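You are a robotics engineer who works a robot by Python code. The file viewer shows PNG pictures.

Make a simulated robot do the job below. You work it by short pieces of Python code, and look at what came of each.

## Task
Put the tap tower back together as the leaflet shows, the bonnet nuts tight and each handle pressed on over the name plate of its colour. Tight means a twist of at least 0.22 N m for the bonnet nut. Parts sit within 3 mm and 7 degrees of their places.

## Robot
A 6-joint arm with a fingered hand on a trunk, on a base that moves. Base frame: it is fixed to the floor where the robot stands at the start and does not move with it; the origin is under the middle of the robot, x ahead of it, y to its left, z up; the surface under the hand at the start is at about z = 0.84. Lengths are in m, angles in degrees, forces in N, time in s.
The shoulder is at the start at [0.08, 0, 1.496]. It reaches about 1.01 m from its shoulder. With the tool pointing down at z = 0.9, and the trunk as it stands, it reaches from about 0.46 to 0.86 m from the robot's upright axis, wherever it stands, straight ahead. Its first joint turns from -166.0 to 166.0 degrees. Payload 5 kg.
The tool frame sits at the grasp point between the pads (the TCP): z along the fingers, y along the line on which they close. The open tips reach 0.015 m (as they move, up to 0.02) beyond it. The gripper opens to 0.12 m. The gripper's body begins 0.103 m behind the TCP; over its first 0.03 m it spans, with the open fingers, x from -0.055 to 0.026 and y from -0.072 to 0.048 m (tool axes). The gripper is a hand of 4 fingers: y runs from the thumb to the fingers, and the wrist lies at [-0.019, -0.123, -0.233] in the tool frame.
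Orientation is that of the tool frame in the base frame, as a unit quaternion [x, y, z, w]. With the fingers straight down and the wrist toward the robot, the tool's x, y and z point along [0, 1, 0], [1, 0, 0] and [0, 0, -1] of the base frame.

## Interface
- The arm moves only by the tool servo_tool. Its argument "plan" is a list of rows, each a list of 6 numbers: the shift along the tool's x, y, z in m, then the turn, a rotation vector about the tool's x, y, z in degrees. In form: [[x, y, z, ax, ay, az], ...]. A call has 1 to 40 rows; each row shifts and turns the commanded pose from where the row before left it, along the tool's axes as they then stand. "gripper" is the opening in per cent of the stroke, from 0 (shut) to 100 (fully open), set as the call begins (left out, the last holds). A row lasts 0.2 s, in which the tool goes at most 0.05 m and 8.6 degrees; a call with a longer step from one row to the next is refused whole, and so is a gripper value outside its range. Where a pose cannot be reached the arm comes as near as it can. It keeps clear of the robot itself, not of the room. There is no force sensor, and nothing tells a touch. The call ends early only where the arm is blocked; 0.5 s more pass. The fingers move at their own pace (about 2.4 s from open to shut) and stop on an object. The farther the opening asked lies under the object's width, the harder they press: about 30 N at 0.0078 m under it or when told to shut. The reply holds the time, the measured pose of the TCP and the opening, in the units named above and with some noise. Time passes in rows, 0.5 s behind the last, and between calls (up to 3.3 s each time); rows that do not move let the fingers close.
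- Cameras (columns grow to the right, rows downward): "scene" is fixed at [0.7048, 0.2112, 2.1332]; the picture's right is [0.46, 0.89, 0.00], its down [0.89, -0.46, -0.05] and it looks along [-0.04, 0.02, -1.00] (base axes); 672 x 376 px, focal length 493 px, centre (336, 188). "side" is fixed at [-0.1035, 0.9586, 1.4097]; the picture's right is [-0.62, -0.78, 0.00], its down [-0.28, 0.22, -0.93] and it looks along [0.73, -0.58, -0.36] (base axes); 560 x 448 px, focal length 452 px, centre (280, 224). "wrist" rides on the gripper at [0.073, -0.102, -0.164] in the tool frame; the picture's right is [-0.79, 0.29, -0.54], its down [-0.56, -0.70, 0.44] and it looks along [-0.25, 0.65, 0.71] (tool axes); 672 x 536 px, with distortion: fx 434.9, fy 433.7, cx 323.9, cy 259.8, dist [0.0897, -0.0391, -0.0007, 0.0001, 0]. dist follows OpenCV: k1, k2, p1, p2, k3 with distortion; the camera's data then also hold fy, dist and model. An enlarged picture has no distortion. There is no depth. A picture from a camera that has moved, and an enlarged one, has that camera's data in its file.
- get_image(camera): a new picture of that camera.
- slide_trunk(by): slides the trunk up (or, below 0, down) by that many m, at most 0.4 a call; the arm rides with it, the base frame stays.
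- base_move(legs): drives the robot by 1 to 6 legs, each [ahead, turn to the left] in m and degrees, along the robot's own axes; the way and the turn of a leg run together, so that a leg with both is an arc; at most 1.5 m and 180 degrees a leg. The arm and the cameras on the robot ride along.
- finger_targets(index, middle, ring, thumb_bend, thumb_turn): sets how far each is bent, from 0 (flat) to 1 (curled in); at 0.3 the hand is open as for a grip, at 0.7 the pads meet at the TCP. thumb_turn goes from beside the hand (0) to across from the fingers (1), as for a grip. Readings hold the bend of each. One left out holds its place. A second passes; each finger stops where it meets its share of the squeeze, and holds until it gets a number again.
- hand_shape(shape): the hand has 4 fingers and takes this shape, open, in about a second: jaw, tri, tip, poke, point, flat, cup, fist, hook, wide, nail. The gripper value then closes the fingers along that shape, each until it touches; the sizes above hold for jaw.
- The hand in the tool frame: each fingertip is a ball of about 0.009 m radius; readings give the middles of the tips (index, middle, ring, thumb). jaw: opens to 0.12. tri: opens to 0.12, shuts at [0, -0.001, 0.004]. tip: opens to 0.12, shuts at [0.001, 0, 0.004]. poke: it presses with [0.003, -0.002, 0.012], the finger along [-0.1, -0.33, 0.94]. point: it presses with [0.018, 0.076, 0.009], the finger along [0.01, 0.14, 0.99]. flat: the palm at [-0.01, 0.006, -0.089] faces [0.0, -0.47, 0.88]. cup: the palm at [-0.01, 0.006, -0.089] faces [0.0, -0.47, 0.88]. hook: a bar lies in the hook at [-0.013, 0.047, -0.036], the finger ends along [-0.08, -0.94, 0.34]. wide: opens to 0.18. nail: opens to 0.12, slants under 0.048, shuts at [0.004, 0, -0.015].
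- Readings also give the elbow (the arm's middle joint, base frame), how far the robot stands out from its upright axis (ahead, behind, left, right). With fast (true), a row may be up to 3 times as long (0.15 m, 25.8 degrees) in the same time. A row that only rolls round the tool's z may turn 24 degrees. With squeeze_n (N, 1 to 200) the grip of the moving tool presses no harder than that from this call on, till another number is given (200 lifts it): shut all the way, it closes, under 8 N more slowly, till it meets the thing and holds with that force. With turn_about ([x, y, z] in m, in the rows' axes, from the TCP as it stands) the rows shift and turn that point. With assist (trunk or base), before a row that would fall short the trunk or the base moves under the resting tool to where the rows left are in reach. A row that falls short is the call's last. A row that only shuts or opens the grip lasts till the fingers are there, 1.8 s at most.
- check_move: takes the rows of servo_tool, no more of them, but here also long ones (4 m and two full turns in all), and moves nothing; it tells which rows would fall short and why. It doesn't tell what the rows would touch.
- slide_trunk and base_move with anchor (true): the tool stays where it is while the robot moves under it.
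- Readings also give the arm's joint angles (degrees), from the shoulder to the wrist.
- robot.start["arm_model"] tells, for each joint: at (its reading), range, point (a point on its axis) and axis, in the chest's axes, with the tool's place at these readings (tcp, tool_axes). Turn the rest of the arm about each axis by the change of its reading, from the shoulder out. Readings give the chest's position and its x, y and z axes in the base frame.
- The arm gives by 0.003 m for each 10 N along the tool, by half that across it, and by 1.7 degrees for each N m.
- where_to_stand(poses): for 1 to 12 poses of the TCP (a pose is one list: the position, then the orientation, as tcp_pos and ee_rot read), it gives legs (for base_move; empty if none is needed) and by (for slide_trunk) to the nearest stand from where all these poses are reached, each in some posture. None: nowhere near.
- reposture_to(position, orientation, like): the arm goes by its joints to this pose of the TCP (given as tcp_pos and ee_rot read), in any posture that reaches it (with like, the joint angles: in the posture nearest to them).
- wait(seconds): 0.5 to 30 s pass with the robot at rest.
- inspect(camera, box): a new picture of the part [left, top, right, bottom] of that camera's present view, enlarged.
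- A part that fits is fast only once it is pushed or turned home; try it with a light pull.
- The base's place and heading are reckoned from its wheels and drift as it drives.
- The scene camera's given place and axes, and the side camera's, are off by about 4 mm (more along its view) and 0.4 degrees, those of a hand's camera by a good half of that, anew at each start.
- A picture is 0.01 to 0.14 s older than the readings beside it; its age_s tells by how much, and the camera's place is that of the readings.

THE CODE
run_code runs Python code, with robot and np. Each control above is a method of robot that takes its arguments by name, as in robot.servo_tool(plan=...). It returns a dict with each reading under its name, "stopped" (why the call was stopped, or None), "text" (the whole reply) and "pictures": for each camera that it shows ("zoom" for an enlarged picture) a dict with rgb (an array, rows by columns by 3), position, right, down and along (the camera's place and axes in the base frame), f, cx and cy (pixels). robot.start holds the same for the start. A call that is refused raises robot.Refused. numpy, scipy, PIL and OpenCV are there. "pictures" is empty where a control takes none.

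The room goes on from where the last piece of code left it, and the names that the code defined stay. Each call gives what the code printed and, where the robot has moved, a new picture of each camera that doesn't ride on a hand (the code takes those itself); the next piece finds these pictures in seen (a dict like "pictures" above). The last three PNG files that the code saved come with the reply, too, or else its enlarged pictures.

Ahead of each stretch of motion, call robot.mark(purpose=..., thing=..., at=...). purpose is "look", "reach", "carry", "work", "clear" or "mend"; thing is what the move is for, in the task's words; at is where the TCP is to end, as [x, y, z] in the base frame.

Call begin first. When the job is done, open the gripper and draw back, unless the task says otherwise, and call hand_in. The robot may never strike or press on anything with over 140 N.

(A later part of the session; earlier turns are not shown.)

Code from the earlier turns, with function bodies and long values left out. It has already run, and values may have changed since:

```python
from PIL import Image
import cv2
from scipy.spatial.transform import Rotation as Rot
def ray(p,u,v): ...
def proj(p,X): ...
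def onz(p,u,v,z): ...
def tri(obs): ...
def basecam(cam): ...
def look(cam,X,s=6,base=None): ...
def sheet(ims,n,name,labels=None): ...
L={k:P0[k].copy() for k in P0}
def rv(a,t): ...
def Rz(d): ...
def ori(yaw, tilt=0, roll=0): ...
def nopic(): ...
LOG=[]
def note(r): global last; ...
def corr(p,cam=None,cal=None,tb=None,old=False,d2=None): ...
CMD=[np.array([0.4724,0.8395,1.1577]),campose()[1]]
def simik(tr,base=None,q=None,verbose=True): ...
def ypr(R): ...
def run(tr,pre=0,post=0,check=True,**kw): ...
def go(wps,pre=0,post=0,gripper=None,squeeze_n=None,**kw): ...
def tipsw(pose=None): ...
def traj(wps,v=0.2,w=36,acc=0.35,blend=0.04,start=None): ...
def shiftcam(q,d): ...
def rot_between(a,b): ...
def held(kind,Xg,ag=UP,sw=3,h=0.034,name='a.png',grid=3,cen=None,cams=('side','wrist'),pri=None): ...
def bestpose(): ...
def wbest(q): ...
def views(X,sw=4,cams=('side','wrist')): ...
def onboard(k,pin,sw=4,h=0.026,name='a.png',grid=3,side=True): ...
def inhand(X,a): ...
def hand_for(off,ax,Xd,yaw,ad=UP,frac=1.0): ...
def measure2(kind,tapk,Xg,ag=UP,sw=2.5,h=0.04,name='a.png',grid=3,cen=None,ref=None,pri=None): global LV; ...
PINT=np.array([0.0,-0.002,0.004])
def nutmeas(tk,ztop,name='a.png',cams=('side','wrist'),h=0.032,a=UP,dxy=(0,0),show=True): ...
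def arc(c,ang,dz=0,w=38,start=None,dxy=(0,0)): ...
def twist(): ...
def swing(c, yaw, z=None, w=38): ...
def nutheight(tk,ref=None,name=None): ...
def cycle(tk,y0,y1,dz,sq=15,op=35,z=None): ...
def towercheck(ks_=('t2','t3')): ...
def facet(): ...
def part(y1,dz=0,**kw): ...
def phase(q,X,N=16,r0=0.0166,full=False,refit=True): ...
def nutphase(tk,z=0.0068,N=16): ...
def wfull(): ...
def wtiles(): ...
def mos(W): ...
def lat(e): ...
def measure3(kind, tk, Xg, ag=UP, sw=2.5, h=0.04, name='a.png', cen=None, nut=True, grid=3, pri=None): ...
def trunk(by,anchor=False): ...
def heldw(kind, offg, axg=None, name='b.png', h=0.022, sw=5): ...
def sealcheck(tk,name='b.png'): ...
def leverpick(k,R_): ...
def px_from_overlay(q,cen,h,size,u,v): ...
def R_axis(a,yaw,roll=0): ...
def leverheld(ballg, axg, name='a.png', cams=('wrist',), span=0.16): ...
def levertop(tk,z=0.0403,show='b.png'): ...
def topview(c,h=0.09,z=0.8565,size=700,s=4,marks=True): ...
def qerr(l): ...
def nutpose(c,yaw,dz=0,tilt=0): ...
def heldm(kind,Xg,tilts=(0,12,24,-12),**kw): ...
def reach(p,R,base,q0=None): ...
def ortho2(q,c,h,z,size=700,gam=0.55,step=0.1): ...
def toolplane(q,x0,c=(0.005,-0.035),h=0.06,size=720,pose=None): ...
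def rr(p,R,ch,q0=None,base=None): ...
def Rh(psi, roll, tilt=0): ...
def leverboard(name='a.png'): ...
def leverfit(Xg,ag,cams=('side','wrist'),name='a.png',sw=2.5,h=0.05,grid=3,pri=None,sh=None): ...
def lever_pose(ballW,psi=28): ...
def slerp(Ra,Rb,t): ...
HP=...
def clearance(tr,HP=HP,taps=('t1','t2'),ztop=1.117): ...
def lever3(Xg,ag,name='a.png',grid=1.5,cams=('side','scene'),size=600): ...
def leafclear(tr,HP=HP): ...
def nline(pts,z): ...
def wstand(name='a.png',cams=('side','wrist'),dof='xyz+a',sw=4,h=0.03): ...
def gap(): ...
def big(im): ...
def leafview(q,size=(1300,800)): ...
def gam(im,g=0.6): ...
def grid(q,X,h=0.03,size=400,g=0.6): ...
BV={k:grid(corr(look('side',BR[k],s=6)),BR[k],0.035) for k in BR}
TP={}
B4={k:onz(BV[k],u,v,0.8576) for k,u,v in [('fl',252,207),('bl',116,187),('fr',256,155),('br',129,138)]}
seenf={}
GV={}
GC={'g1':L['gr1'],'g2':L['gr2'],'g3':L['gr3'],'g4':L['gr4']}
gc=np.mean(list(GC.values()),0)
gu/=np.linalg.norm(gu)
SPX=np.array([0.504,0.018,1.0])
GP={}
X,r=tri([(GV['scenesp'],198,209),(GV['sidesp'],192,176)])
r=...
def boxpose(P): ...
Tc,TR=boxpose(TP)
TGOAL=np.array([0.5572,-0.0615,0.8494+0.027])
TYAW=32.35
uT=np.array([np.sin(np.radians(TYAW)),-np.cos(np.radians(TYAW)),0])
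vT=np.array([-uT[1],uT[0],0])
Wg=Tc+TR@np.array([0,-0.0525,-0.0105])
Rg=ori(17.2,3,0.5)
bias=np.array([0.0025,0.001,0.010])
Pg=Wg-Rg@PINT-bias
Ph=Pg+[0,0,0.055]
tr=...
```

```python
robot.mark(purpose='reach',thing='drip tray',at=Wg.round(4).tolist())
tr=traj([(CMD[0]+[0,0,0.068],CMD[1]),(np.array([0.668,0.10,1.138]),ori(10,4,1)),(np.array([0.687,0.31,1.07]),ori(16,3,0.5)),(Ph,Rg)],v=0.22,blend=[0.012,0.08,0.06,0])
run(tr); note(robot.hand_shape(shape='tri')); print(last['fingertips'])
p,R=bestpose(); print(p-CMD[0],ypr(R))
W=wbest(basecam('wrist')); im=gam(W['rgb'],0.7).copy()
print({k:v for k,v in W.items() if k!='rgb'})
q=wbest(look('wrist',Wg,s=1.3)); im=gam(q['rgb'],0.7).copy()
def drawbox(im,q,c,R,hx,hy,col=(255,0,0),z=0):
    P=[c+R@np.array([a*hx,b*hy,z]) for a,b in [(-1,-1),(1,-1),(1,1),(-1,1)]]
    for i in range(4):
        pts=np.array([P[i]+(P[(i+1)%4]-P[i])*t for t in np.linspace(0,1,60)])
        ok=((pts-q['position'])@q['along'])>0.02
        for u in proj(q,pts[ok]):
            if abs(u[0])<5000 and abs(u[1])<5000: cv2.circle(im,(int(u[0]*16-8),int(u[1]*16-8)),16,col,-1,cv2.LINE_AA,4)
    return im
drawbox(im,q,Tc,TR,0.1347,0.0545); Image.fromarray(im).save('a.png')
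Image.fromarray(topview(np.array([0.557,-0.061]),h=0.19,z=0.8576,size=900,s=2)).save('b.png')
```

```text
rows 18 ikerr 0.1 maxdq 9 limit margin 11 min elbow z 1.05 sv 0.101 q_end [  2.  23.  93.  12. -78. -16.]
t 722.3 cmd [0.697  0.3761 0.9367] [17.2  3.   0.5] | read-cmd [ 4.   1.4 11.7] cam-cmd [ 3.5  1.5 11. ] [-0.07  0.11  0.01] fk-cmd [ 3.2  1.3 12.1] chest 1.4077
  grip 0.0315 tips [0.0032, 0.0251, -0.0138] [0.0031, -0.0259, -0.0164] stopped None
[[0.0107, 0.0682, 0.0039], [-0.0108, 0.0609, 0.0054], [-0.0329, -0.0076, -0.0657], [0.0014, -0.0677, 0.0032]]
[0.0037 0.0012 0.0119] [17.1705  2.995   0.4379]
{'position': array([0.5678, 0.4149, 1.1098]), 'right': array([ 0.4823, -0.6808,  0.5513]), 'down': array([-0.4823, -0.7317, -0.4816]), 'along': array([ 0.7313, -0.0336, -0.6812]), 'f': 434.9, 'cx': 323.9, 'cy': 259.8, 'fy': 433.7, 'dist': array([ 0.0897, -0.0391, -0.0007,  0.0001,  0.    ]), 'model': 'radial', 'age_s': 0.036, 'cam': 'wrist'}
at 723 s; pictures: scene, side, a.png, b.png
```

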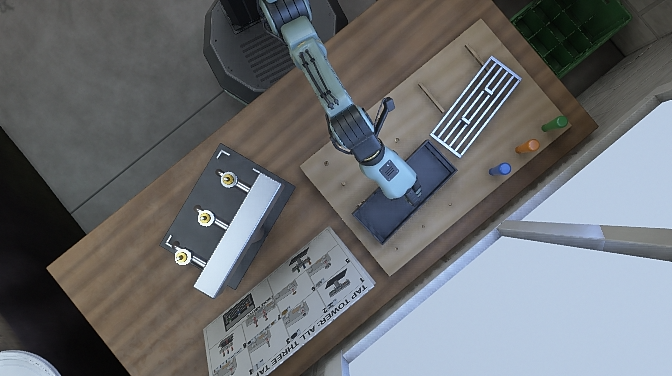

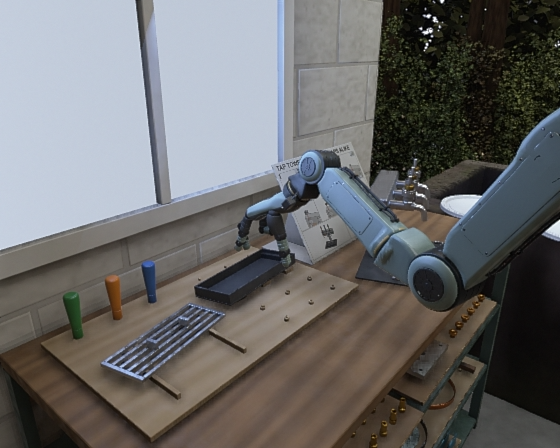

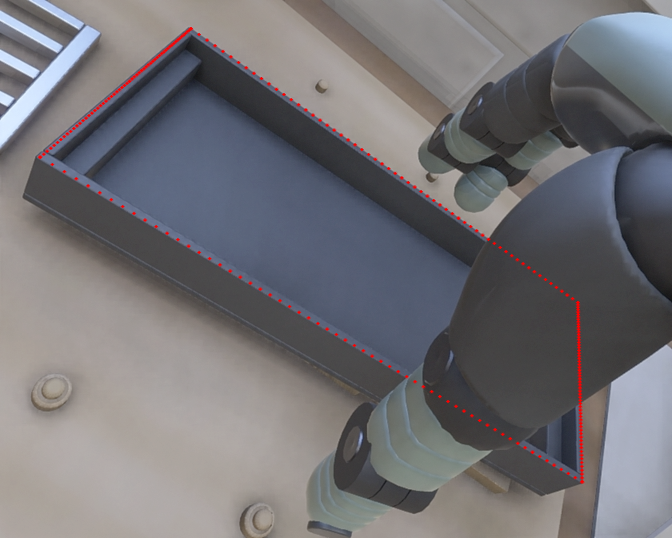

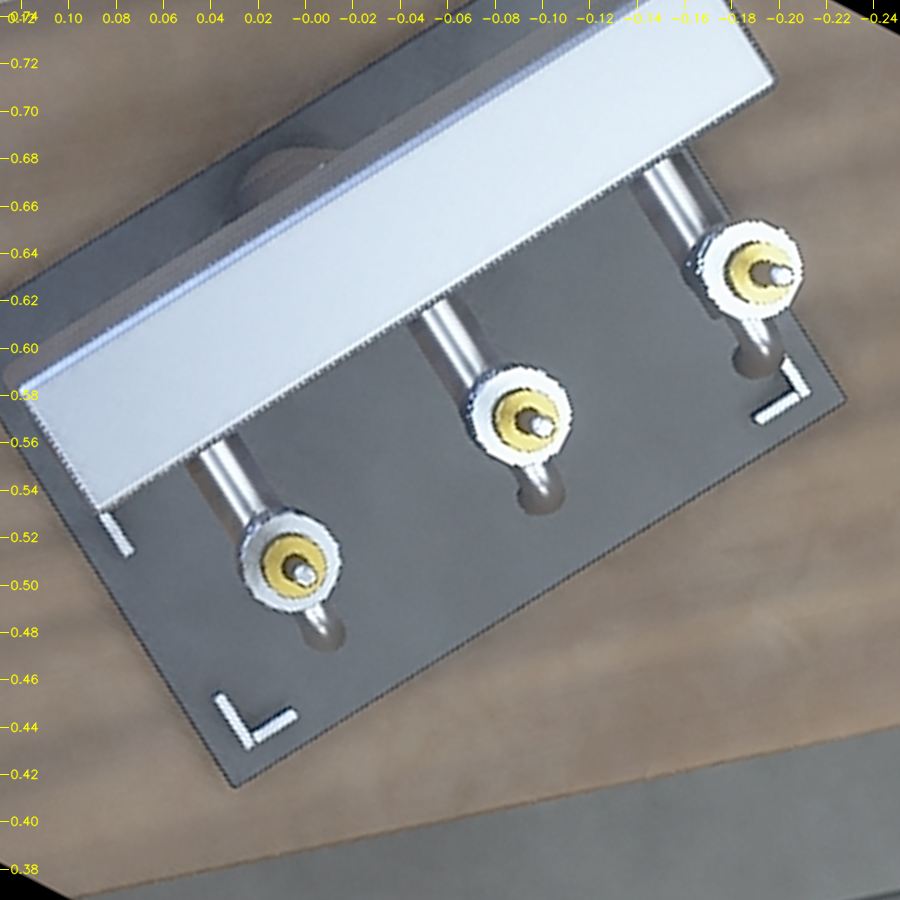

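```python
bias=np.array([0.0034,0.0012,0.0115])
Pg=Wg-Rg@PINT-bias
go([(Pg,Rg)],v=0.05,gripper=18,post=2)
p,R=bestpose(); print('pinch err',TR.T@(p+R@PINT-Wg), last['fingertips'])
for t in tipsw((p,R)): print((TR.T@(t-Tc)).round(4))
q=wbest(look('wrist',Wg,s=2.5)); im=gam(q['rgb'],0.7).copy(); drawbox(im,q,Tc,TR,0.1347,0.0545)
q2=corr(look('side',Wg,s=6)); sheet([im,gam(q2['rgb'])],2,'a.png')
```

```text
rows 7 ikerr 0.1 maxdq 2 limit margin 38 min elbow z 1.04 sv 0.147 q_end [  2.  21.  87.  13. -70. -18.]
t 725.5 cmd [0.6961 0.3759 0.8802] [17.2  3.   0.5] | read-cmd [ 2.7 -0.2 10. ] cam-cmd [3.5 0.8 9.2] [ 0.02 -0.   -0.04] fk-cmd [ 2.5  0.6 10.7] chest 1.4077
  grip 0.0218 tips [0.0108, 0.0195, 0.0053] [-0.0005, -0.021, 0.0027] stopped None
pinch err [ 0.0006 -0.0006 -0.0015] [[0.0108, 0.0195, 0.0053], [-0.0115, 0.0185, 0.0042], [-0.033, -0.0077, -0.0657], [-0.0005, -0.021, 0.0027]]
[-0.0102 -0.0317 -0.0097]
[ 0.0121 -0.0329 -0.0088]
[ 0.0334 -0.0705  0.0558]
[ 0.001 -0.072 -0.014]
at 726 s; pictures: scene, side, a.png
```

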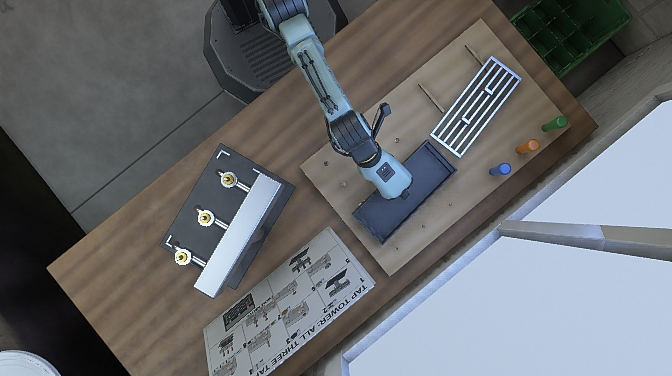

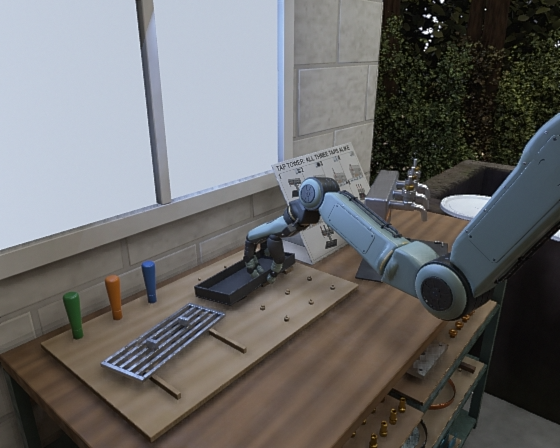

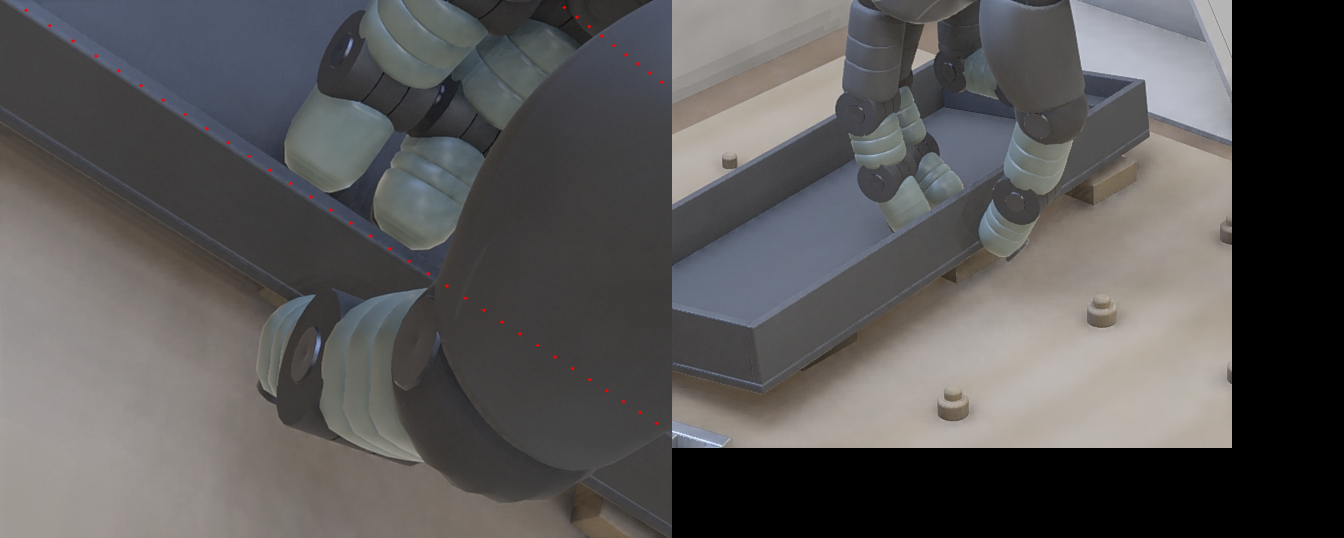

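```python
run([],post=2,gripper=0,squeeze_n=28); print(last['fingertips'],last['grip_width'])
TM={'nl':[-1,-1,0],'nr':[1,-1,0],'fr':[1,1,0],'fl':[-1,1,0],'nlb':[-1,-1,-1],'nrb':[1,-1,-1],'frb':[1,1,-1],'flb':[-1,1,-1]}
TM={k:np.array(v)*[0.1347,0.0545,0.027] for k,v in TM.items()}
def boxviews(c,R,M,spec,h=0.03,size=320,name='a.png',n=4,g=0.6):
    V={}
    for cam,k in spec:
        X=c+R@M[k]; q=look(cam,X,s=6 if cam!='wrist' else 3); q=wbest(q) if cam=='wrist' else corr(q)
        V[cam+' '+k]=grid(q,X,h,size,g)
    ims=[]
    for kk,v in V.items():
        im=v['rgb'].copy()
        for k in M:
            u=proj(v,c+R@M[k])
            if 0<u[0]<size and 0<u[1]<size: cv2.circle(im,(int(u[0]*16-8),int(u[1]*16-8)),24,(255,0,0),-1,cv2.LINE_AA,4)
        ims.append(im)
    sheet(ims,n,name,list(V)); return V
SPEC=[('scene','nl'),('scene','nr'),('scene','fr'),('scene','fl'),('side','nl'),('side','nr'),('side','fr'),('side','fl')]
V=boxviews(Tc,TR,TM,SPEC)
```

```text
t 727.0 cmd [0.6961 0.3759 0.8802] [17.2  3.   0.5] | read-cmd [ 2.6 -0.3  9.6] cam-cmd [3.3 0.7 8.8] [ 0.02  0.06 -0.08] fk-cmd [2.2 0.7 9.9] chest 1.4077
  grip 0.0 tips [0.0107, 0.0075, 0.0046] [0.0, -0.0088, 0.0034] stopped None
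[[0.0107, 0.0075, 0.0046], [-0.0087, 0.0076, 0.004], [-0.0329, -0.0074, -0.0697], [0.0, -0.0088, 0.0034]] 0.0
at 727 s; pictures: scene, side, a.png
```

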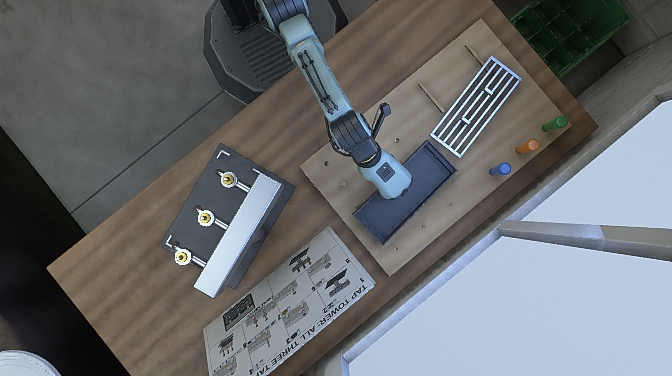

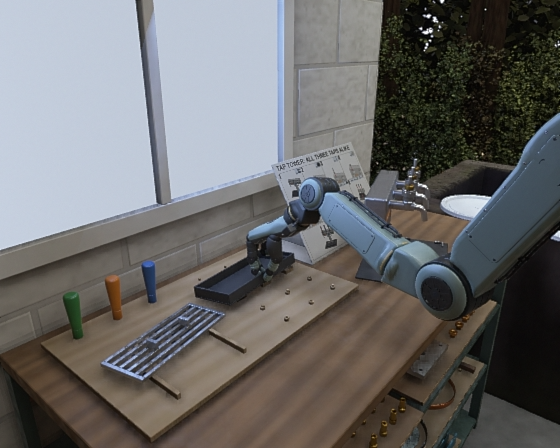

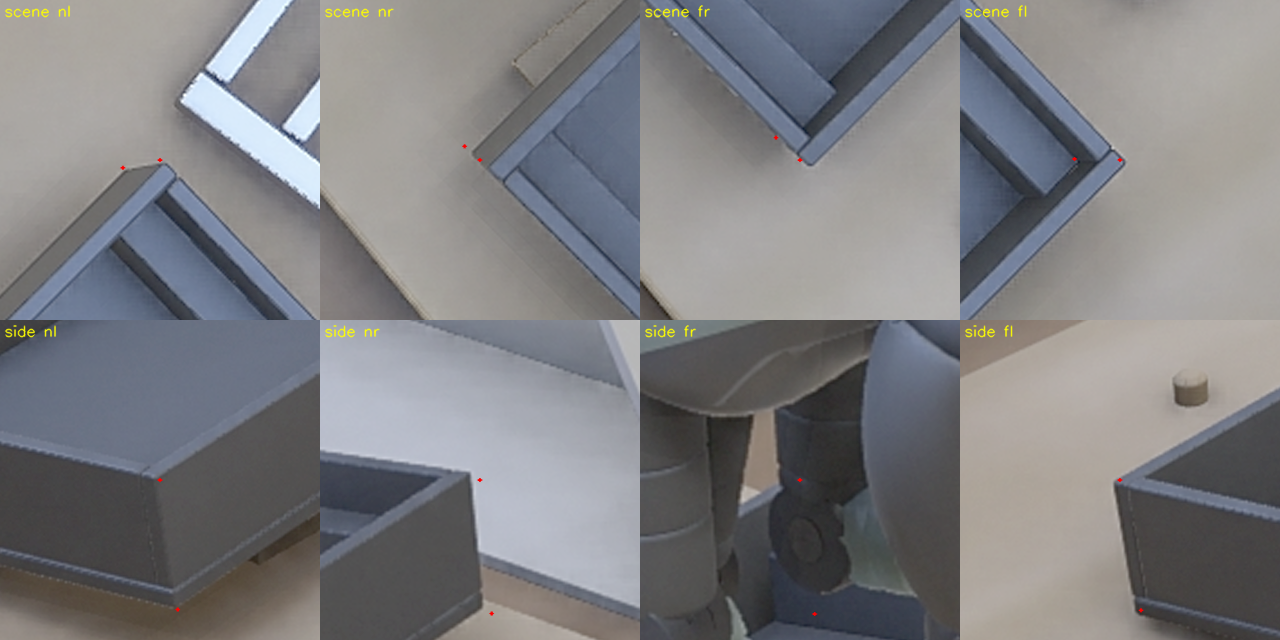

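```python
q0=wbest(look('wrist',Wg,s=3))
p0,R0=bestpose(); INH=(R0.T@(Tc+0.0015*TR[:,1]-p0),R0.T@TR)
robot.mark(purpose='carry',thing='drip tray',at=(TGOAL-0.0525*vT-[0,0,0.006]).round(4).tolist())
go([(CMD[0]+[-0.002,0,0.032],ori(17.2,6,0.5))],v=0.04,post=1)
p,R=bestpose(); c=p+R@INH[0]; Rr=R@INH[1]
V=boxviews(c,Rr,TM,SPEC[:6]+[('wrist','nl'),('side','fl')])
q=wbest(look('wrist',p,s=3)); q2=corr(look('side',c,s=4)); sheet([gam(q0['rgb']),gam(q['rgb']),gam(q2['rgb'])],3,'b.png'); print(last['fingertips'])
```

```text
rows 5 ikerr 0.1 maxdq 1 limit margin 44 min elbow z 1.04 sv 0.147 q_end [  2.  20.  93.  14. -71. -18.]
t 728.6 cmd [0.6941 0.3759 0.9122] [17.2  6.   0.5] | read-cmd [3.2 0.3 8.7] cam-cmd [ 2.4 -0.5  8.9] [-0.07  0.34  0.24] fk-cmd [ 3.6 -1.4 10.3] chest 1.408
  grip 0.0 tips [0.0134, 0.0073, 0.0048] [0.0, -0.0088, 0.0034] stopped None
[[0.0134, 0.0073, 0.0048], [-0.0106, 0.0086, 0.0047], [-0.0335, -0.0051, -0.0778], [0.0, -0.0088, 0.0034]]
at 729 s; pictures: scene, side, a.png
```

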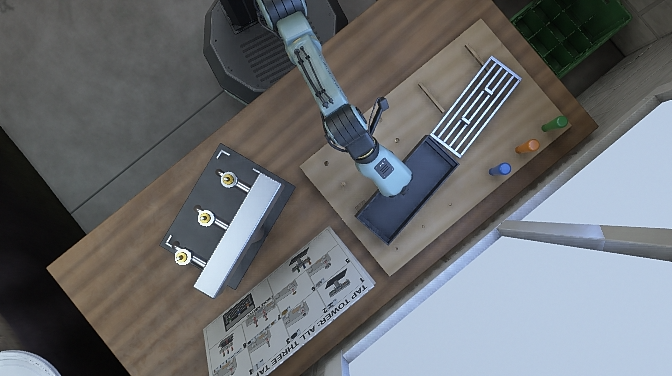

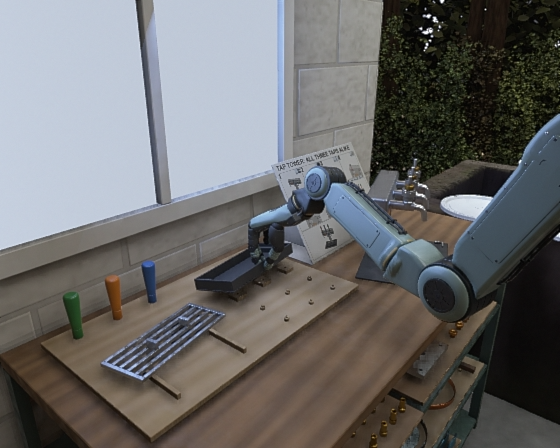

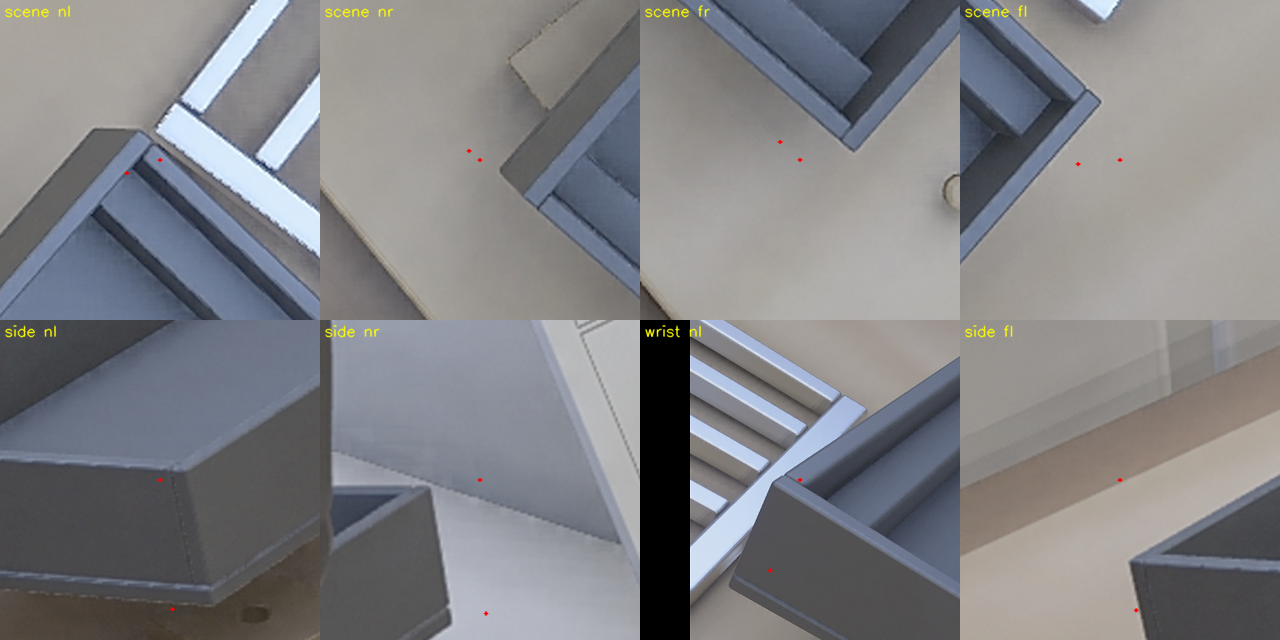

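```python
from scipy.optimize import least_squares
def fitbox(V,picks,c,R,M):
    def f(x):
        R2=Rot.from_rotvec(x[3:]).as_matrix()@R; out=[]
        for vk,k,u,v in picks:
            o,d=ray(V[vk],u,v); X=c+x[:3]+R2@M[k]; e=np.cross(X-o,d); out+=list(e)
        return np.array(out)*1e3
    s=least_squares(f,np.zeros(6),loss='soft_l1',f_scale=0.7); x=s.x
    print('res',np.linalg.norm(f(x).reshape(-1,3),axis=1).round(1))
    c2=c+x[:3]; R2=Rot.from_rotvec(x[3:]).as_matrix()@R
    print('c',c2.round(4),'yaw',np.degrees(np.arctan2(R2[0,0],-R2[1,0])).round(2),'pitch(far up)',np.degrees(np.arcsin(R2[2,1])).round(2),'roll(right up)',np.degrees(np.arcsin(R2[2,0])).round(2))
    return c2,R2
c,Rr=fitbox(V,[('scene nl','nl',138,129),('scene nr','nr',207,199),('scene fr','fr',214,151),('scene fl','fl',141,101),('side nl','nl',188,150),('side nr','nr',111,167),('side fl','fl',169,241),('side nl','nlb',213,285),('side nr','nrb',131,302),('wrist nl','nl',134,162),('wrist nl','nlb',89,266)],c,Rr,TM)
print({k:(c+Rr@TM[k]).round(4) for k in TM})
for t in tipsw((p,R)): print((Rr.T@(t-c)).round(4))
q=wbest(look('wrist',p,s=3)); q2=corr(look('side',c,s=4)); sheet([gam(q0['rgb']),gam(q['rgb']),gam(q2['rgb'])],3,'b.png'); print(last['fingertips'],last['bend'])
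```

```text
res [0.1 0.8 0.1 0.4 0.2 0.5 0.2 0.1 0.1 0.3 0.5]
c [0.7476 0.3966 0.9191] yaw 21.34 pitch(far up) -11.86 roll(right up) -2.25
{'nl': array([0.6491, 0.5021, 0.9356]), 'nr': array([0.7471, 0.2514, 0.925 ]), 'fr': array([0.8461, 0.291 , 0.9026]), 'fl': array([0.7482, 0.5418, 0.9132]), 'nlb': array([0.6436, 0.5011, 0.9092]), 'nrb': array([0.7415, 0.2504, 0.8986]), 'frb': array([0.8406, 0.29  , 0.8762]), 'flb': array([0.7426, 0.5407, 0.8868])}
[-0.0113 -0.0447 -0.0113]
[ 0.0127 -0.0452 -0.0105]
[ 0.0317 -0.0848  0.0643]
[ 0.001  -0.0614 -0.0147]
[[0.0134, 0.0073, 0.0048], [-0.0106, 0.0086, 0.0047], [-0.0335, -0.0051, -0.0778], [0.0, -0.0088, 0.0034]] [0.7, 0.7, 1.0, 0.69, 1.0]
at 729 s; pictures: none, as the robot has not moved
```

```python
INH=(R.T@(c-p),R.T@Rr)
def Rtray(yaw,pitch=0,roll=0):
    return Rz(yaw-90)@rv([1,0,0],np.radians(pitch))@rv([0,1,0],np.radians(-roll))
def handfor(c,Rr,INH=None):
    INH=INH or globals()['INH']; Rh_=Rr@INH[1].T; return c-Rh_@INH[0],Rh_
def UV(u,v,z): return np.r_[(TGOAL+u*uT+v*vT)[:2],z]
def uvz(X): return np.array([(X-TGOAL)@uT,(X-TGOAL)@vT,X[2]])
CAPS=[]
for uu in (-0.0952,0,0.0952):
    CAPS+=[(UV(uu,0,1.008),UV(uu,0,1.03),0.009),(UV(uu,0.004,1.038),UV(uu,0.08,1.042),0.011),(UV(uu,0.045,1.04),UV(uu,0.045,1.085),0.019),(UV(uu,0.045,1.09),UV(uu,0.045,1.112),0.005)]
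for vv in (0.11,0.15):
  for zz in (1.005,1.06): CAPS.append((UV(-0.14,vv,zz),UV(0.14,vv,zz),0.008))
CAPS.append((UV(0,0.13,0.85),UV(0,0.13,1.0),0.032))
def capd(W,caps=None):
    d=9
    for a,b,r in (caps or CAPS):
        t=np.clip(((W-a)@(b-a))/((b-a)@(b-a)),0,1); d=min(d,(np.linalg.norm(W-a-t[:,None]*(b-a),axis=1)-r).min())
    return d
def towerclear(tr,HP=HP,b=np.array([0.004,0,0.01]),caps=None): return [round(capd(p+b+HP@R.T,caps)*1e3) for p,R in tr]
bias=np.array([0.004,0.0,0.009])
def cmdfor(c,Rr): 
    p_,R_=handfor(c,Rr); return p_-bias,R_
HOV=cmdfor(TGOAL+[0,0,0.020],Rtray(TYAW,-1.0)); print(HOV[0],ypr(HOV[1]),uvz(HOV[0]+bias))
wps=[cmdfor(UV(-0.275,0.33,0.945),Rtray(24,-4)),cmdfor(UV(-0.21,-0.035,0.935),Rtray(30,-2)),cmdfor(UV(-0.03,-0.035,0.91),Rtray(TYAW,-1)),HOV]
tr=traj(wps,v=0.15,w=25,acc=0.25,blend=[0.04,0.10,0.025,0]); simik(tr); print(towerclear(tr)); print(leafclear(tr))
TPTS=np.array([[a*0.1347,b*0.0545,z] for a in np.linspace(-1,1,12) for b in (-1,1) for z in (0,-0.027)])
print([round(capd(p+bias+(INH[0]+TPTS@INH[1].T)@R.T)*1e3) for p,R in tr]); print([round(float((p+bias+(INH[0]+TPTS@INH[1].T)@R.T)[:,2].min()),3) for p,R in tr])
print(leafclear(tr,INH[0]+TPTS@INH[1].T)); nopic()
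```

```text
[ 0.5082 -0.0917  0.8796] [28.5241 16.6548 -0.9777] [ 0.0014 -0.0542  0.8886]
rows 25 ikerr 0.0 maxdq 8 limit margin 11 min elbow z 1.00 sv 0.099 q_end [ 61.  33.  60.  54. -90. -87.]
[142, 129, 113, 100, 90, 76, 66, 54, 44, 41, 33, 40, 56, 56, 49, 41, 40, 46, 45, 46, 43, 46, 36, 29, 27]
[144, 141, 142, 147, 153, 160, 170, 180, 191, 205, 221, 239, 260, 282, 302, 317, 324, 322, 314, 303, 292, 278, 257, 242, 235]
[183, 167, 143, 116, 91, 71, 56, 52, 54, 56, 64, 61, 59, 62, 69, 75, 76, 77, 80, 80, 79, 75, 60, 49, 44]
[0.88, 0.887, 0.899, 0.909, 0.913, 0.913, 0.912, 0.912, 0.911, 0.91, 0.91, 0.909, 0.908, 0.908, 0.907, 0.904, 0.901, 0.898, 0.894, 0.89, 0.886, 0.882, 0.875, 0.87, 0.868]
[67, 64, 66, 55, 39, 31, 40, 59, 80, 100, 121, 143, 165, 188, 208, 223, 229, 226, 218, 207, 195, 181, 160, 145, 138]
at 729 s; pictures: n.png
```

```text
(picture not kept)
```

```python
HOV=cmdfor(TGOAL+[0,0,0.026]-0.002*vT,Rtray(TYAW,-0.5))
wps=[cmdfor(UV(-0.285,0.33,0.945),Rtray(24,-4)),cmdfor(UV(-0.215,-0.035,0.935),Rtray(30,-2)),cmdfor(UV(-0.03,-0.035,0.915),Rtray(TYAW,-1)),HOV]
tr=traj(wps,v=0.15,w=25,acc=0.25,blend=[0.04,0.10,0.025,0]); print(towerclear(tr))
run(tr,post=1); print(last['fingertips'])
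p,R=bestpose(); c=p+R@INH[0]; Rr=R@INH[1]
V=boxviews(c,Rr,TM,[('scene','nl'),('scene','nr'),('wrist','nl'),('wrist','fl'),('side','nl'),('side','nr'),('side','fr'),('side','fl')],h=0.04,size=400)
q=wbest(look('wrist',c,s=1.0)); q2=corr(look('side',c,s=4)); sheet([gam(q['rgb']),gam(q2['rgb'])],2,'b.png')
```

```text
[142, 131, 118, 108, 98, 84, 74, 62, 52, 48, 40, 46, 63, 62, 53, 45, 41, 46, 44, 46, 42, 45, 35, 32, 30]
rows 25 ikerr 0.0 maxdq 8 limit margin 11 min elbow z 1.00 sv 0.100 q_end [ 61.  33.  61.  54. -91. -87.]
t 733.9 cmd [ 0.5065 -0.0927  0.8851] [28.5 17.2 -0.9] | read-cmd [ 4.4  0.2 10. ] cam-cmd [ 3.8  1.  10.1] [0.28 0.14 0.27] fk-cmd [ 5.   1.7 11.1] chest 1.4075
  grip 0.0 tips [0.0139, 0.008, 0.0047] [0.0018, -0.0083, 0.0022] stopped None
[[0.0139, 0.008, 0.0047], [-0.0078, 0.0081, 0.0056], [-0.0335, -0.0051, -0.0778], [0.0018, -0.0083, 0.0022]]
at 734 s; pictures: scene, side, a.png, b.png
```

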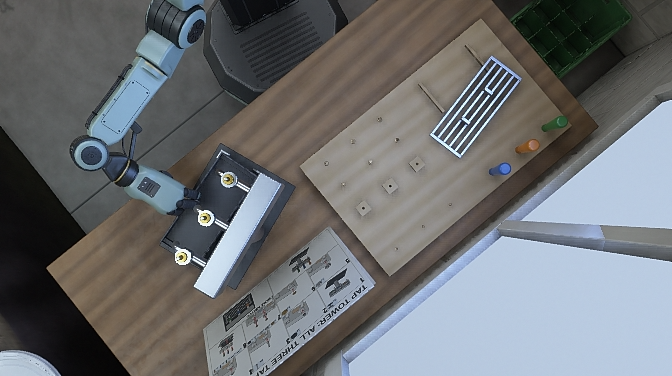

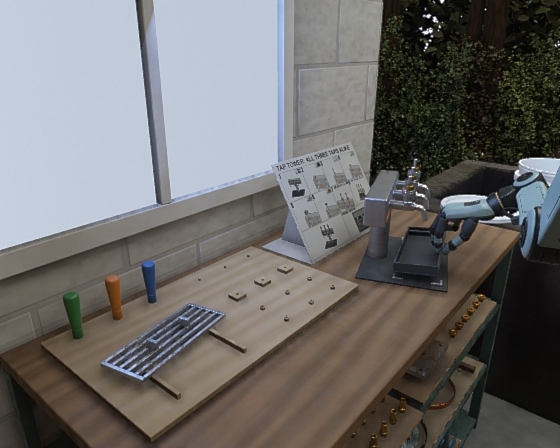

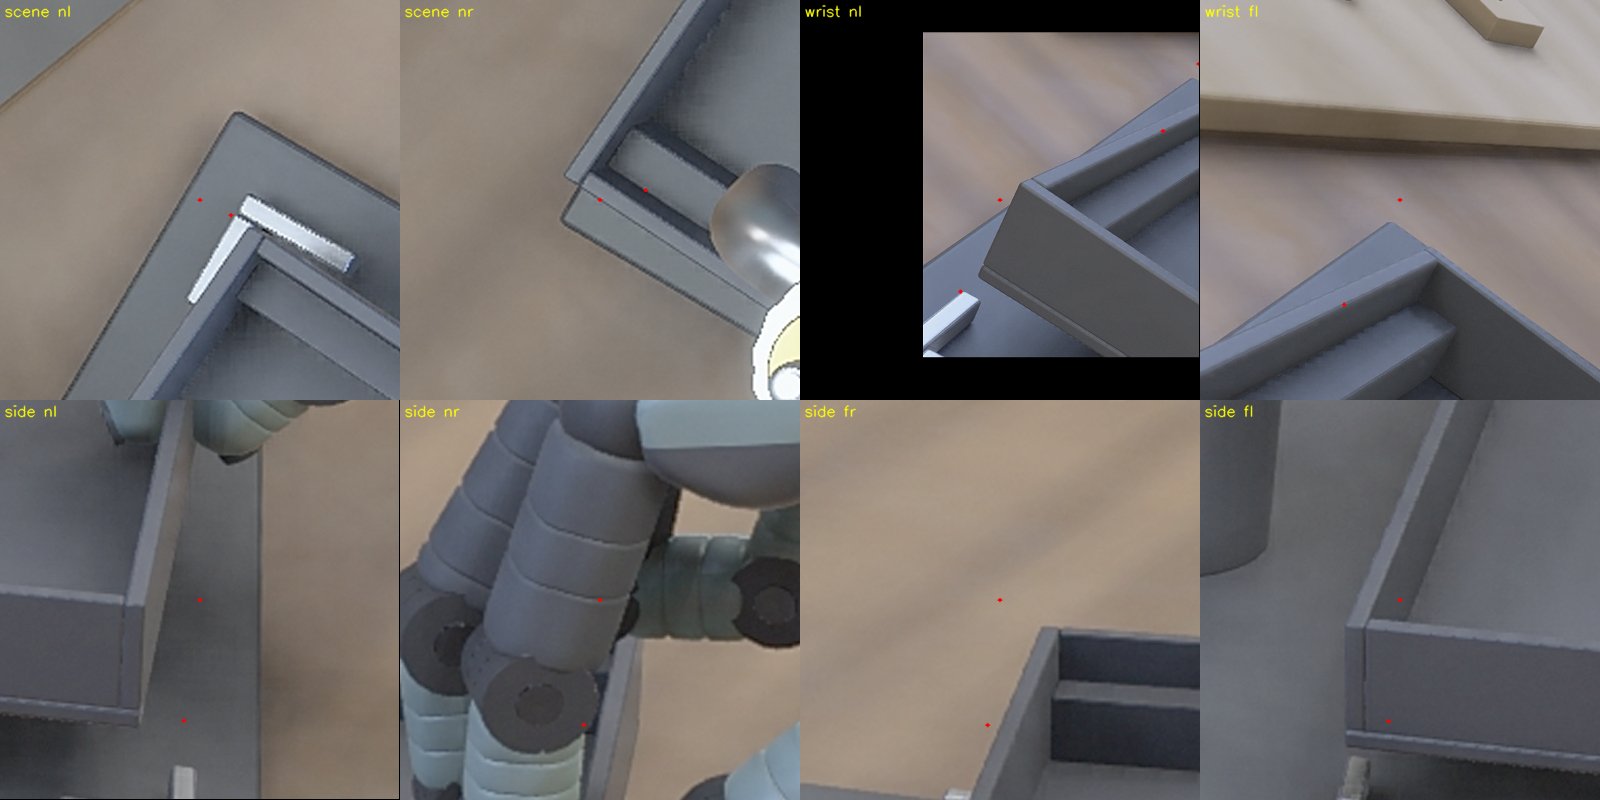

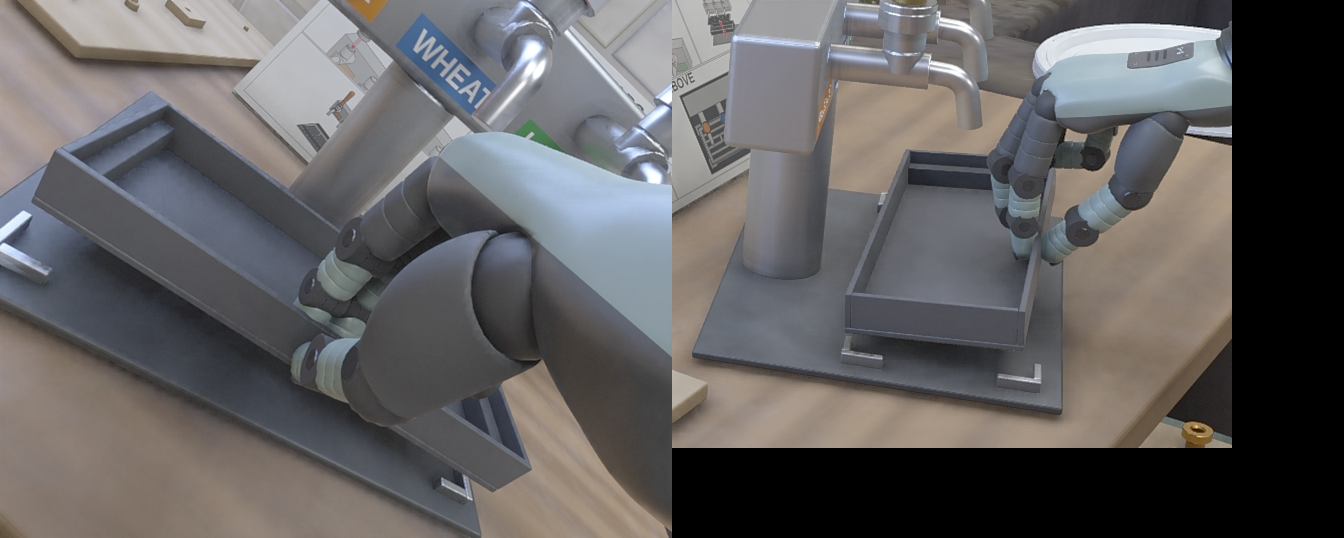

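```python
print(last['t'],CMD[0])
c,Rr=fitbox(V,[('scene nl','nl',252,226),('scene nr','nr',164,177),('wrist nl','nl',222,183),('wrist nl','nlb',178,276),('wrist fl','fl',227,248),('side nl','nl',145,204),('side nl','nlb',139,325),('side fr','fr',242,228),('side fl','fl',146,227),('side fl','flb',146,346)],c,Rr,TM)
print({k:uvz(c+Rr@TM[k]).round(4) for k in TM})
for t in tipsw((p,R)): print((Rr.T@(t-c)).round(4))
INH=(R.T@(c-p),R.T@Rr)
V=boxviews(c,Rr,TM,[('scene','nl'),('scene','nr'),('wrist','nl'),('wrist','fl'),('side','nl'),('wrist','nr'),('side','fr'),('side','fl')],h=0.04,size=400)
```

```text
733.9 [ 0.5065 -0.0927  0.8851]
res [0.4 0.8 0.3 0.2 0.4 0.6 0.4 0.2 0.3 0.2]
c [ 0.5582 -0.063   0.8994] yaw 28.66 pitch(far up) -4.96 roll(right up) 0.45
{'nl': array([-0.1361, -0.0454,  0.903 ]), 'nr': array([ 0.1327, -0.0628,  0.9051]), 'fr': array([0.1398, 0.0456, 0.8957]), 'fl': array([-0.1291,  0.0629,  0.8936]), 'nlb': array([-0.1361, -0.0478,  0.8761]), 'nrb': array([ 0.1328, -0.0651,  0.8782]), 'frb': array([0.1398, 0.0432, 0.8688]), 'flb': array([-0.129 ,  0.0606,  0.8667])}
[-0.0114 -0.0455 -0.01  ]
[ 0.0103 -0.0451 -0.0107]
[ 0.0357 -0.0888  0.0617]
[ 0.0007 -0.0616 -0.0138]
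at 734 s; pictures: a.png
```

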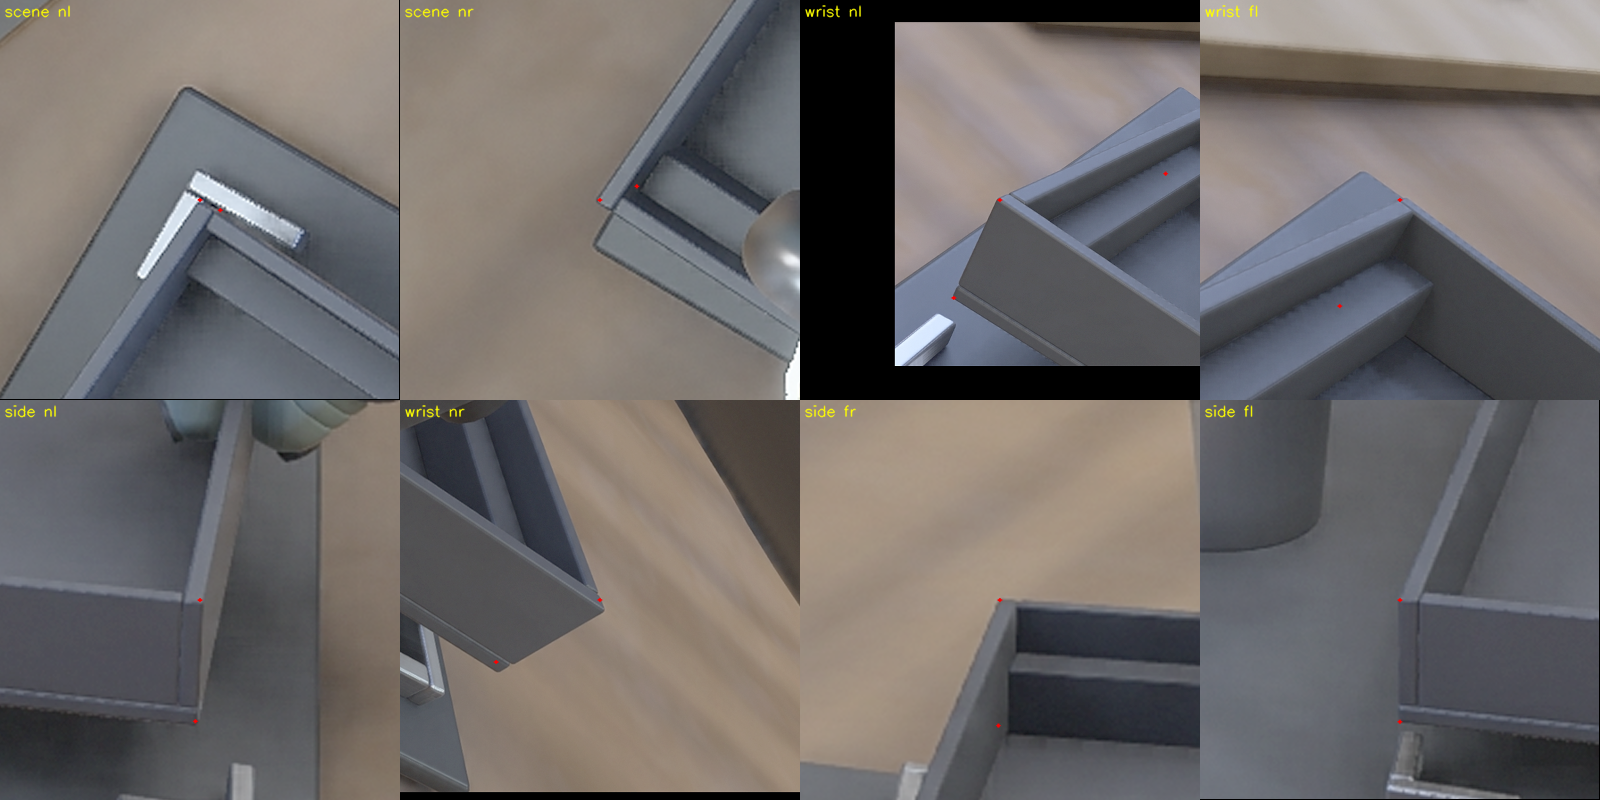

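```python
bias=p-CMD[0]; dRb=R@CMD[1].T
def cmdfor(c,Rr):
    p_,R_=handfor(c,Rr); return p_-bias,dRb.T@R_
G1=cmdfor(np.r_[TGOAL[:2],0.8900]+0.0006*vT,Rtray(TYAW,-1.5)); print(ypr(G1[1]),G1[0]-CMD[0],towerclear([G1]))
go([G1],v=0.02,w=6,post=1); print(last['fingertips'])
p,R=bestpose(); c=p+R@INH[0]; Rr=R@INH[1]
V=boxviews(c,Rr,TM,[('scene','nl'),('scene','nr'),('wrist','nl'),('wrist','fl'),('side','nlb'),('wrist','nrb'),('side','fr'),('side','flb')],h=0.035,size=400)
```

```text
[32.0813 20.6013 -0.4743] [ 0.0017 -0.001  -0.0127] [35]
rows 7 ikerr 0.1 maxdq 2 limit margin 24 min elbow z 1.09 sv 0.077 q_end [ 62.  37.  50.  57. -91. -95.]
t 735.7 cmd [ 0.5082 -0.0937  0.8724] [32.1 20.6 -0.5] | read-cmd [ 4.6 -0.9  9.4] cam-cmd [ 4.9 -0.   9.3] [-0.22  0.17 -0.18] fk-cmd [4.9 0.8 9.5] chest 1.4075
  grip 0.0 tips [0.0122, 0.0089, 0.0047] [0.0012, -0.0089, 0.0035] stopped None
[[0.0122, 0.0089, 0.0047], [-0.0095, 0.0077, 0.0055], [-0.0335, -0.0051, -0.0778], [0.0012, -0.0089, 0.0035]]
at 736 s; pictures: scene, side, a.png
```

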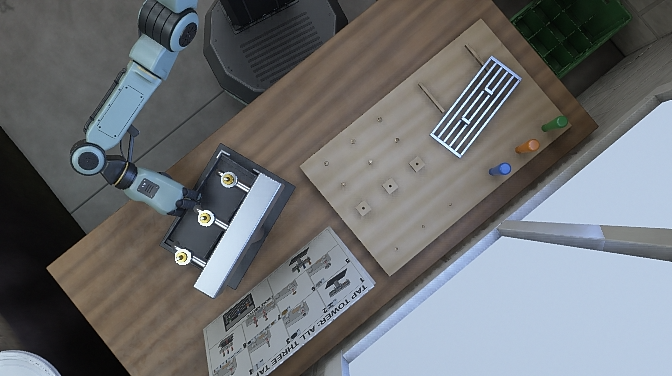

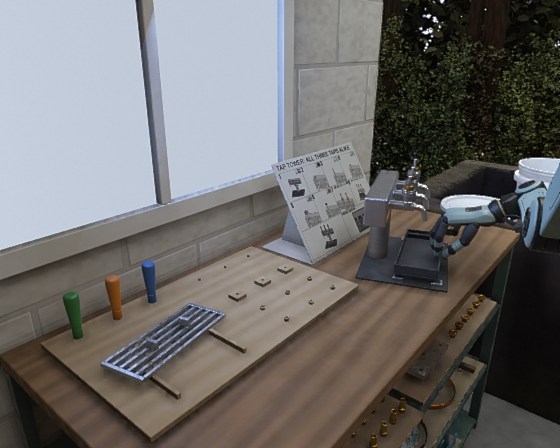

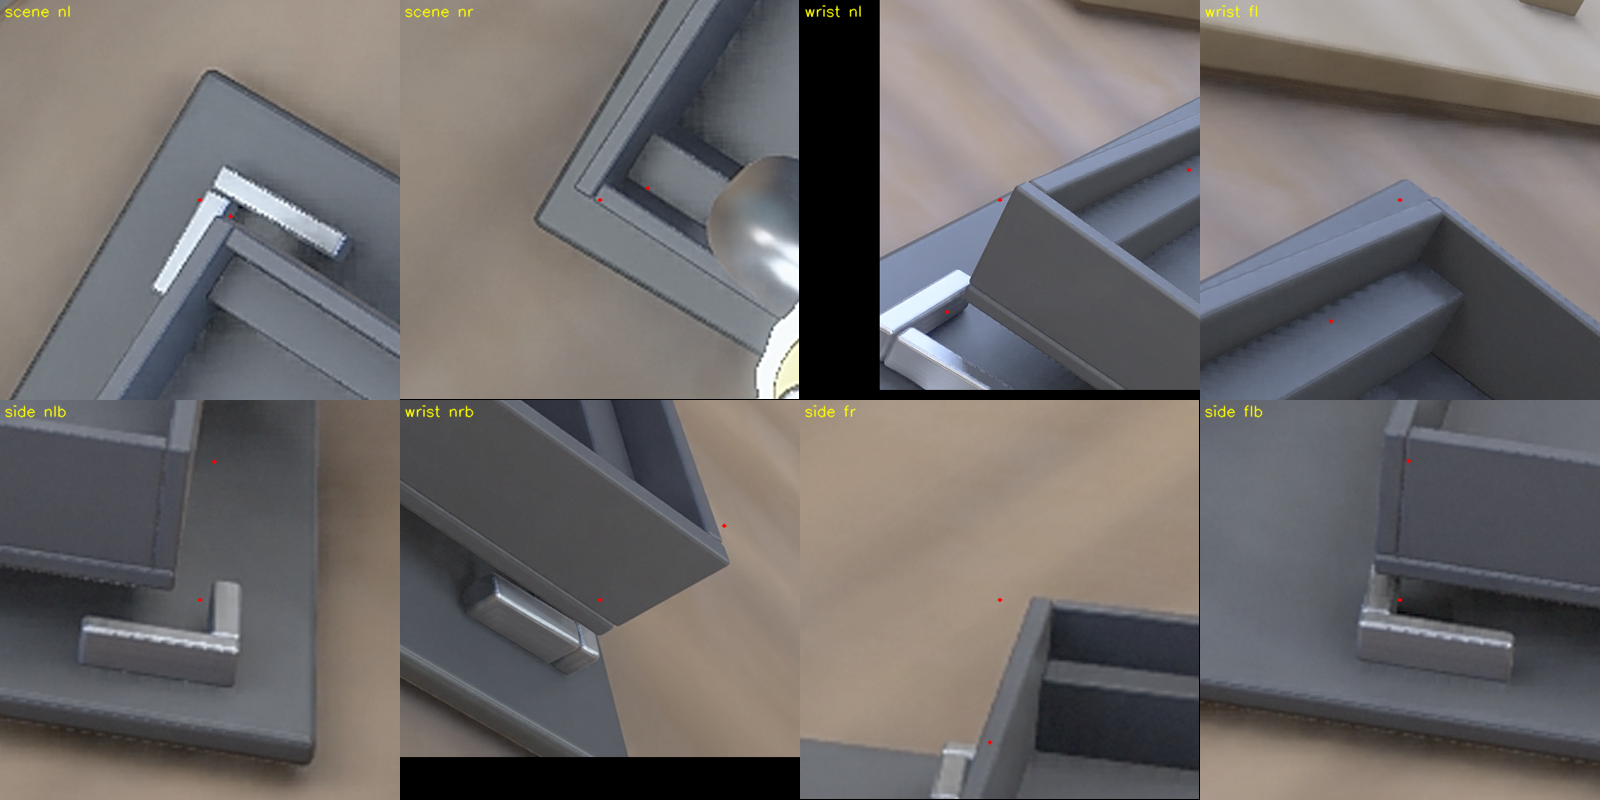

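```python
c,Rr=fitbox(V,[('scene nl','nl',222,217),('scene nr','nr',174,187),('wrist nl','nl',218,186),('wrist nl','nlb',167,301),('wrist fl','fl',231,197),('side nlb','nlb',174,189),('side nlb','nl',191,51),('wrist nrb','nrb',201,235),('wrist nrb','nr',330,163),('side fr','fr',233,198),('side flb','flb',176,172),('side flb','fl',185,32)],c,Rr,TM)
print({k:uvz(c+Rr@TM[k]).round(4) for k in TM if k.endswith('b')})
for t in tipsw((p,R)): print((Rr.T@(t-c)).round(4))
INH=(R.T@(c-p),R.T@Rr)
print({k:uvz(v).round(4) for k,v in B4.items()}); nopic()
```

```text
res [0.8 0.4 0.6 0.5 1.3 0.2 0.4 0.4 0.4 0.3 0.2 0.5]
c [ 0.5591 -0.0648  0.889 ] yaw 29.82 pitch(far up) -1.2 roll(right up) -0.26
{'nlb': array([-0.1333, -0.0492,  0.8638]), 'nrb': array([ 0.1358, -0.0611,  0.8626]), 'frb': array([0.1406, 0.0478, 0.8603]), 'flb': array([-0.1285,  0.0597,  0.8615])}
[-0.0103 -0.0446 -0.0097]
[ 0.0114 -0.0447 -0.0105]
[ 0.0358 -0.0863  0.0626]
[ 0.0013 -0.0612 -0.0149]
{'fl': array([-0.1405, -0.0608,  0.8576]), 'bl': array([-0.1407,  0.061 ,  0.8576]), 'fr': array([ 0.1403, -0.0611,  0.8576]), 'br': array([0.1408, 0.061 , 0.8576])}
at 736 s; pictures: n.png
```

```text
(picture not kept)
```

```python
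bias=p-CMD[0]; dRb=R@CMD[1].T
G1=cmdfor(np.r_[TGOAL[:2],0.8885]+0.0003*vT,Rtray(TYAW+0.3,-0.8)); print(ypr(G1[1]),G1[0]-CMD[0],towerclear([G1]))
go([G1],v=0.02,w=5,post=1); print(last['fingertips'])
p,R=bestpose(); c=p+R@INH[0]; Rr=R@INH[1]
SP2=[('scene','nl'),('scene','nr'),('wrist','nl'),('wrist','fl'),('side','nlb'),('wrist','nrb'),('side','fr'),('side','flb')]
V=boxviews(c,Rr,TM,SP2,h=0.035,size=400)
```

```text
[35.0185 20.9919 -0.7826] [-0.0001  0.0012 -0.0009] [33]
rows 6 ikerr 0.1 maxdq 2 limit margin 23 min elbow z 1.11 sv 0.069 q_end [ 62.  39.  46.  58. -92. -98.]
t 737.6 cmd [ 0.5081 -0.0925  0.8715] [35.  21.  -0.8] | read-cmd [4.  0.5 9.5] cam-cmd [3.5 1.7 9.8] [-0.07 -0.02  0.2 ] fk-cmd [4.4 1.2 9.8] chest 1.4075
  grip 0.0 tips [0.0127, 0.0077, 0.0046] [0.0012, -0.0089, 0.0035] stopped None
[[0.0127, 0.0077, 0.0046], [-0.0095, 0.0093, 0.005], [-0.0335, -0.0051, -0.0778], [0.0012, -0.0089, 0.0035]]
at 738 s; pictures: scene, side, a.png
```

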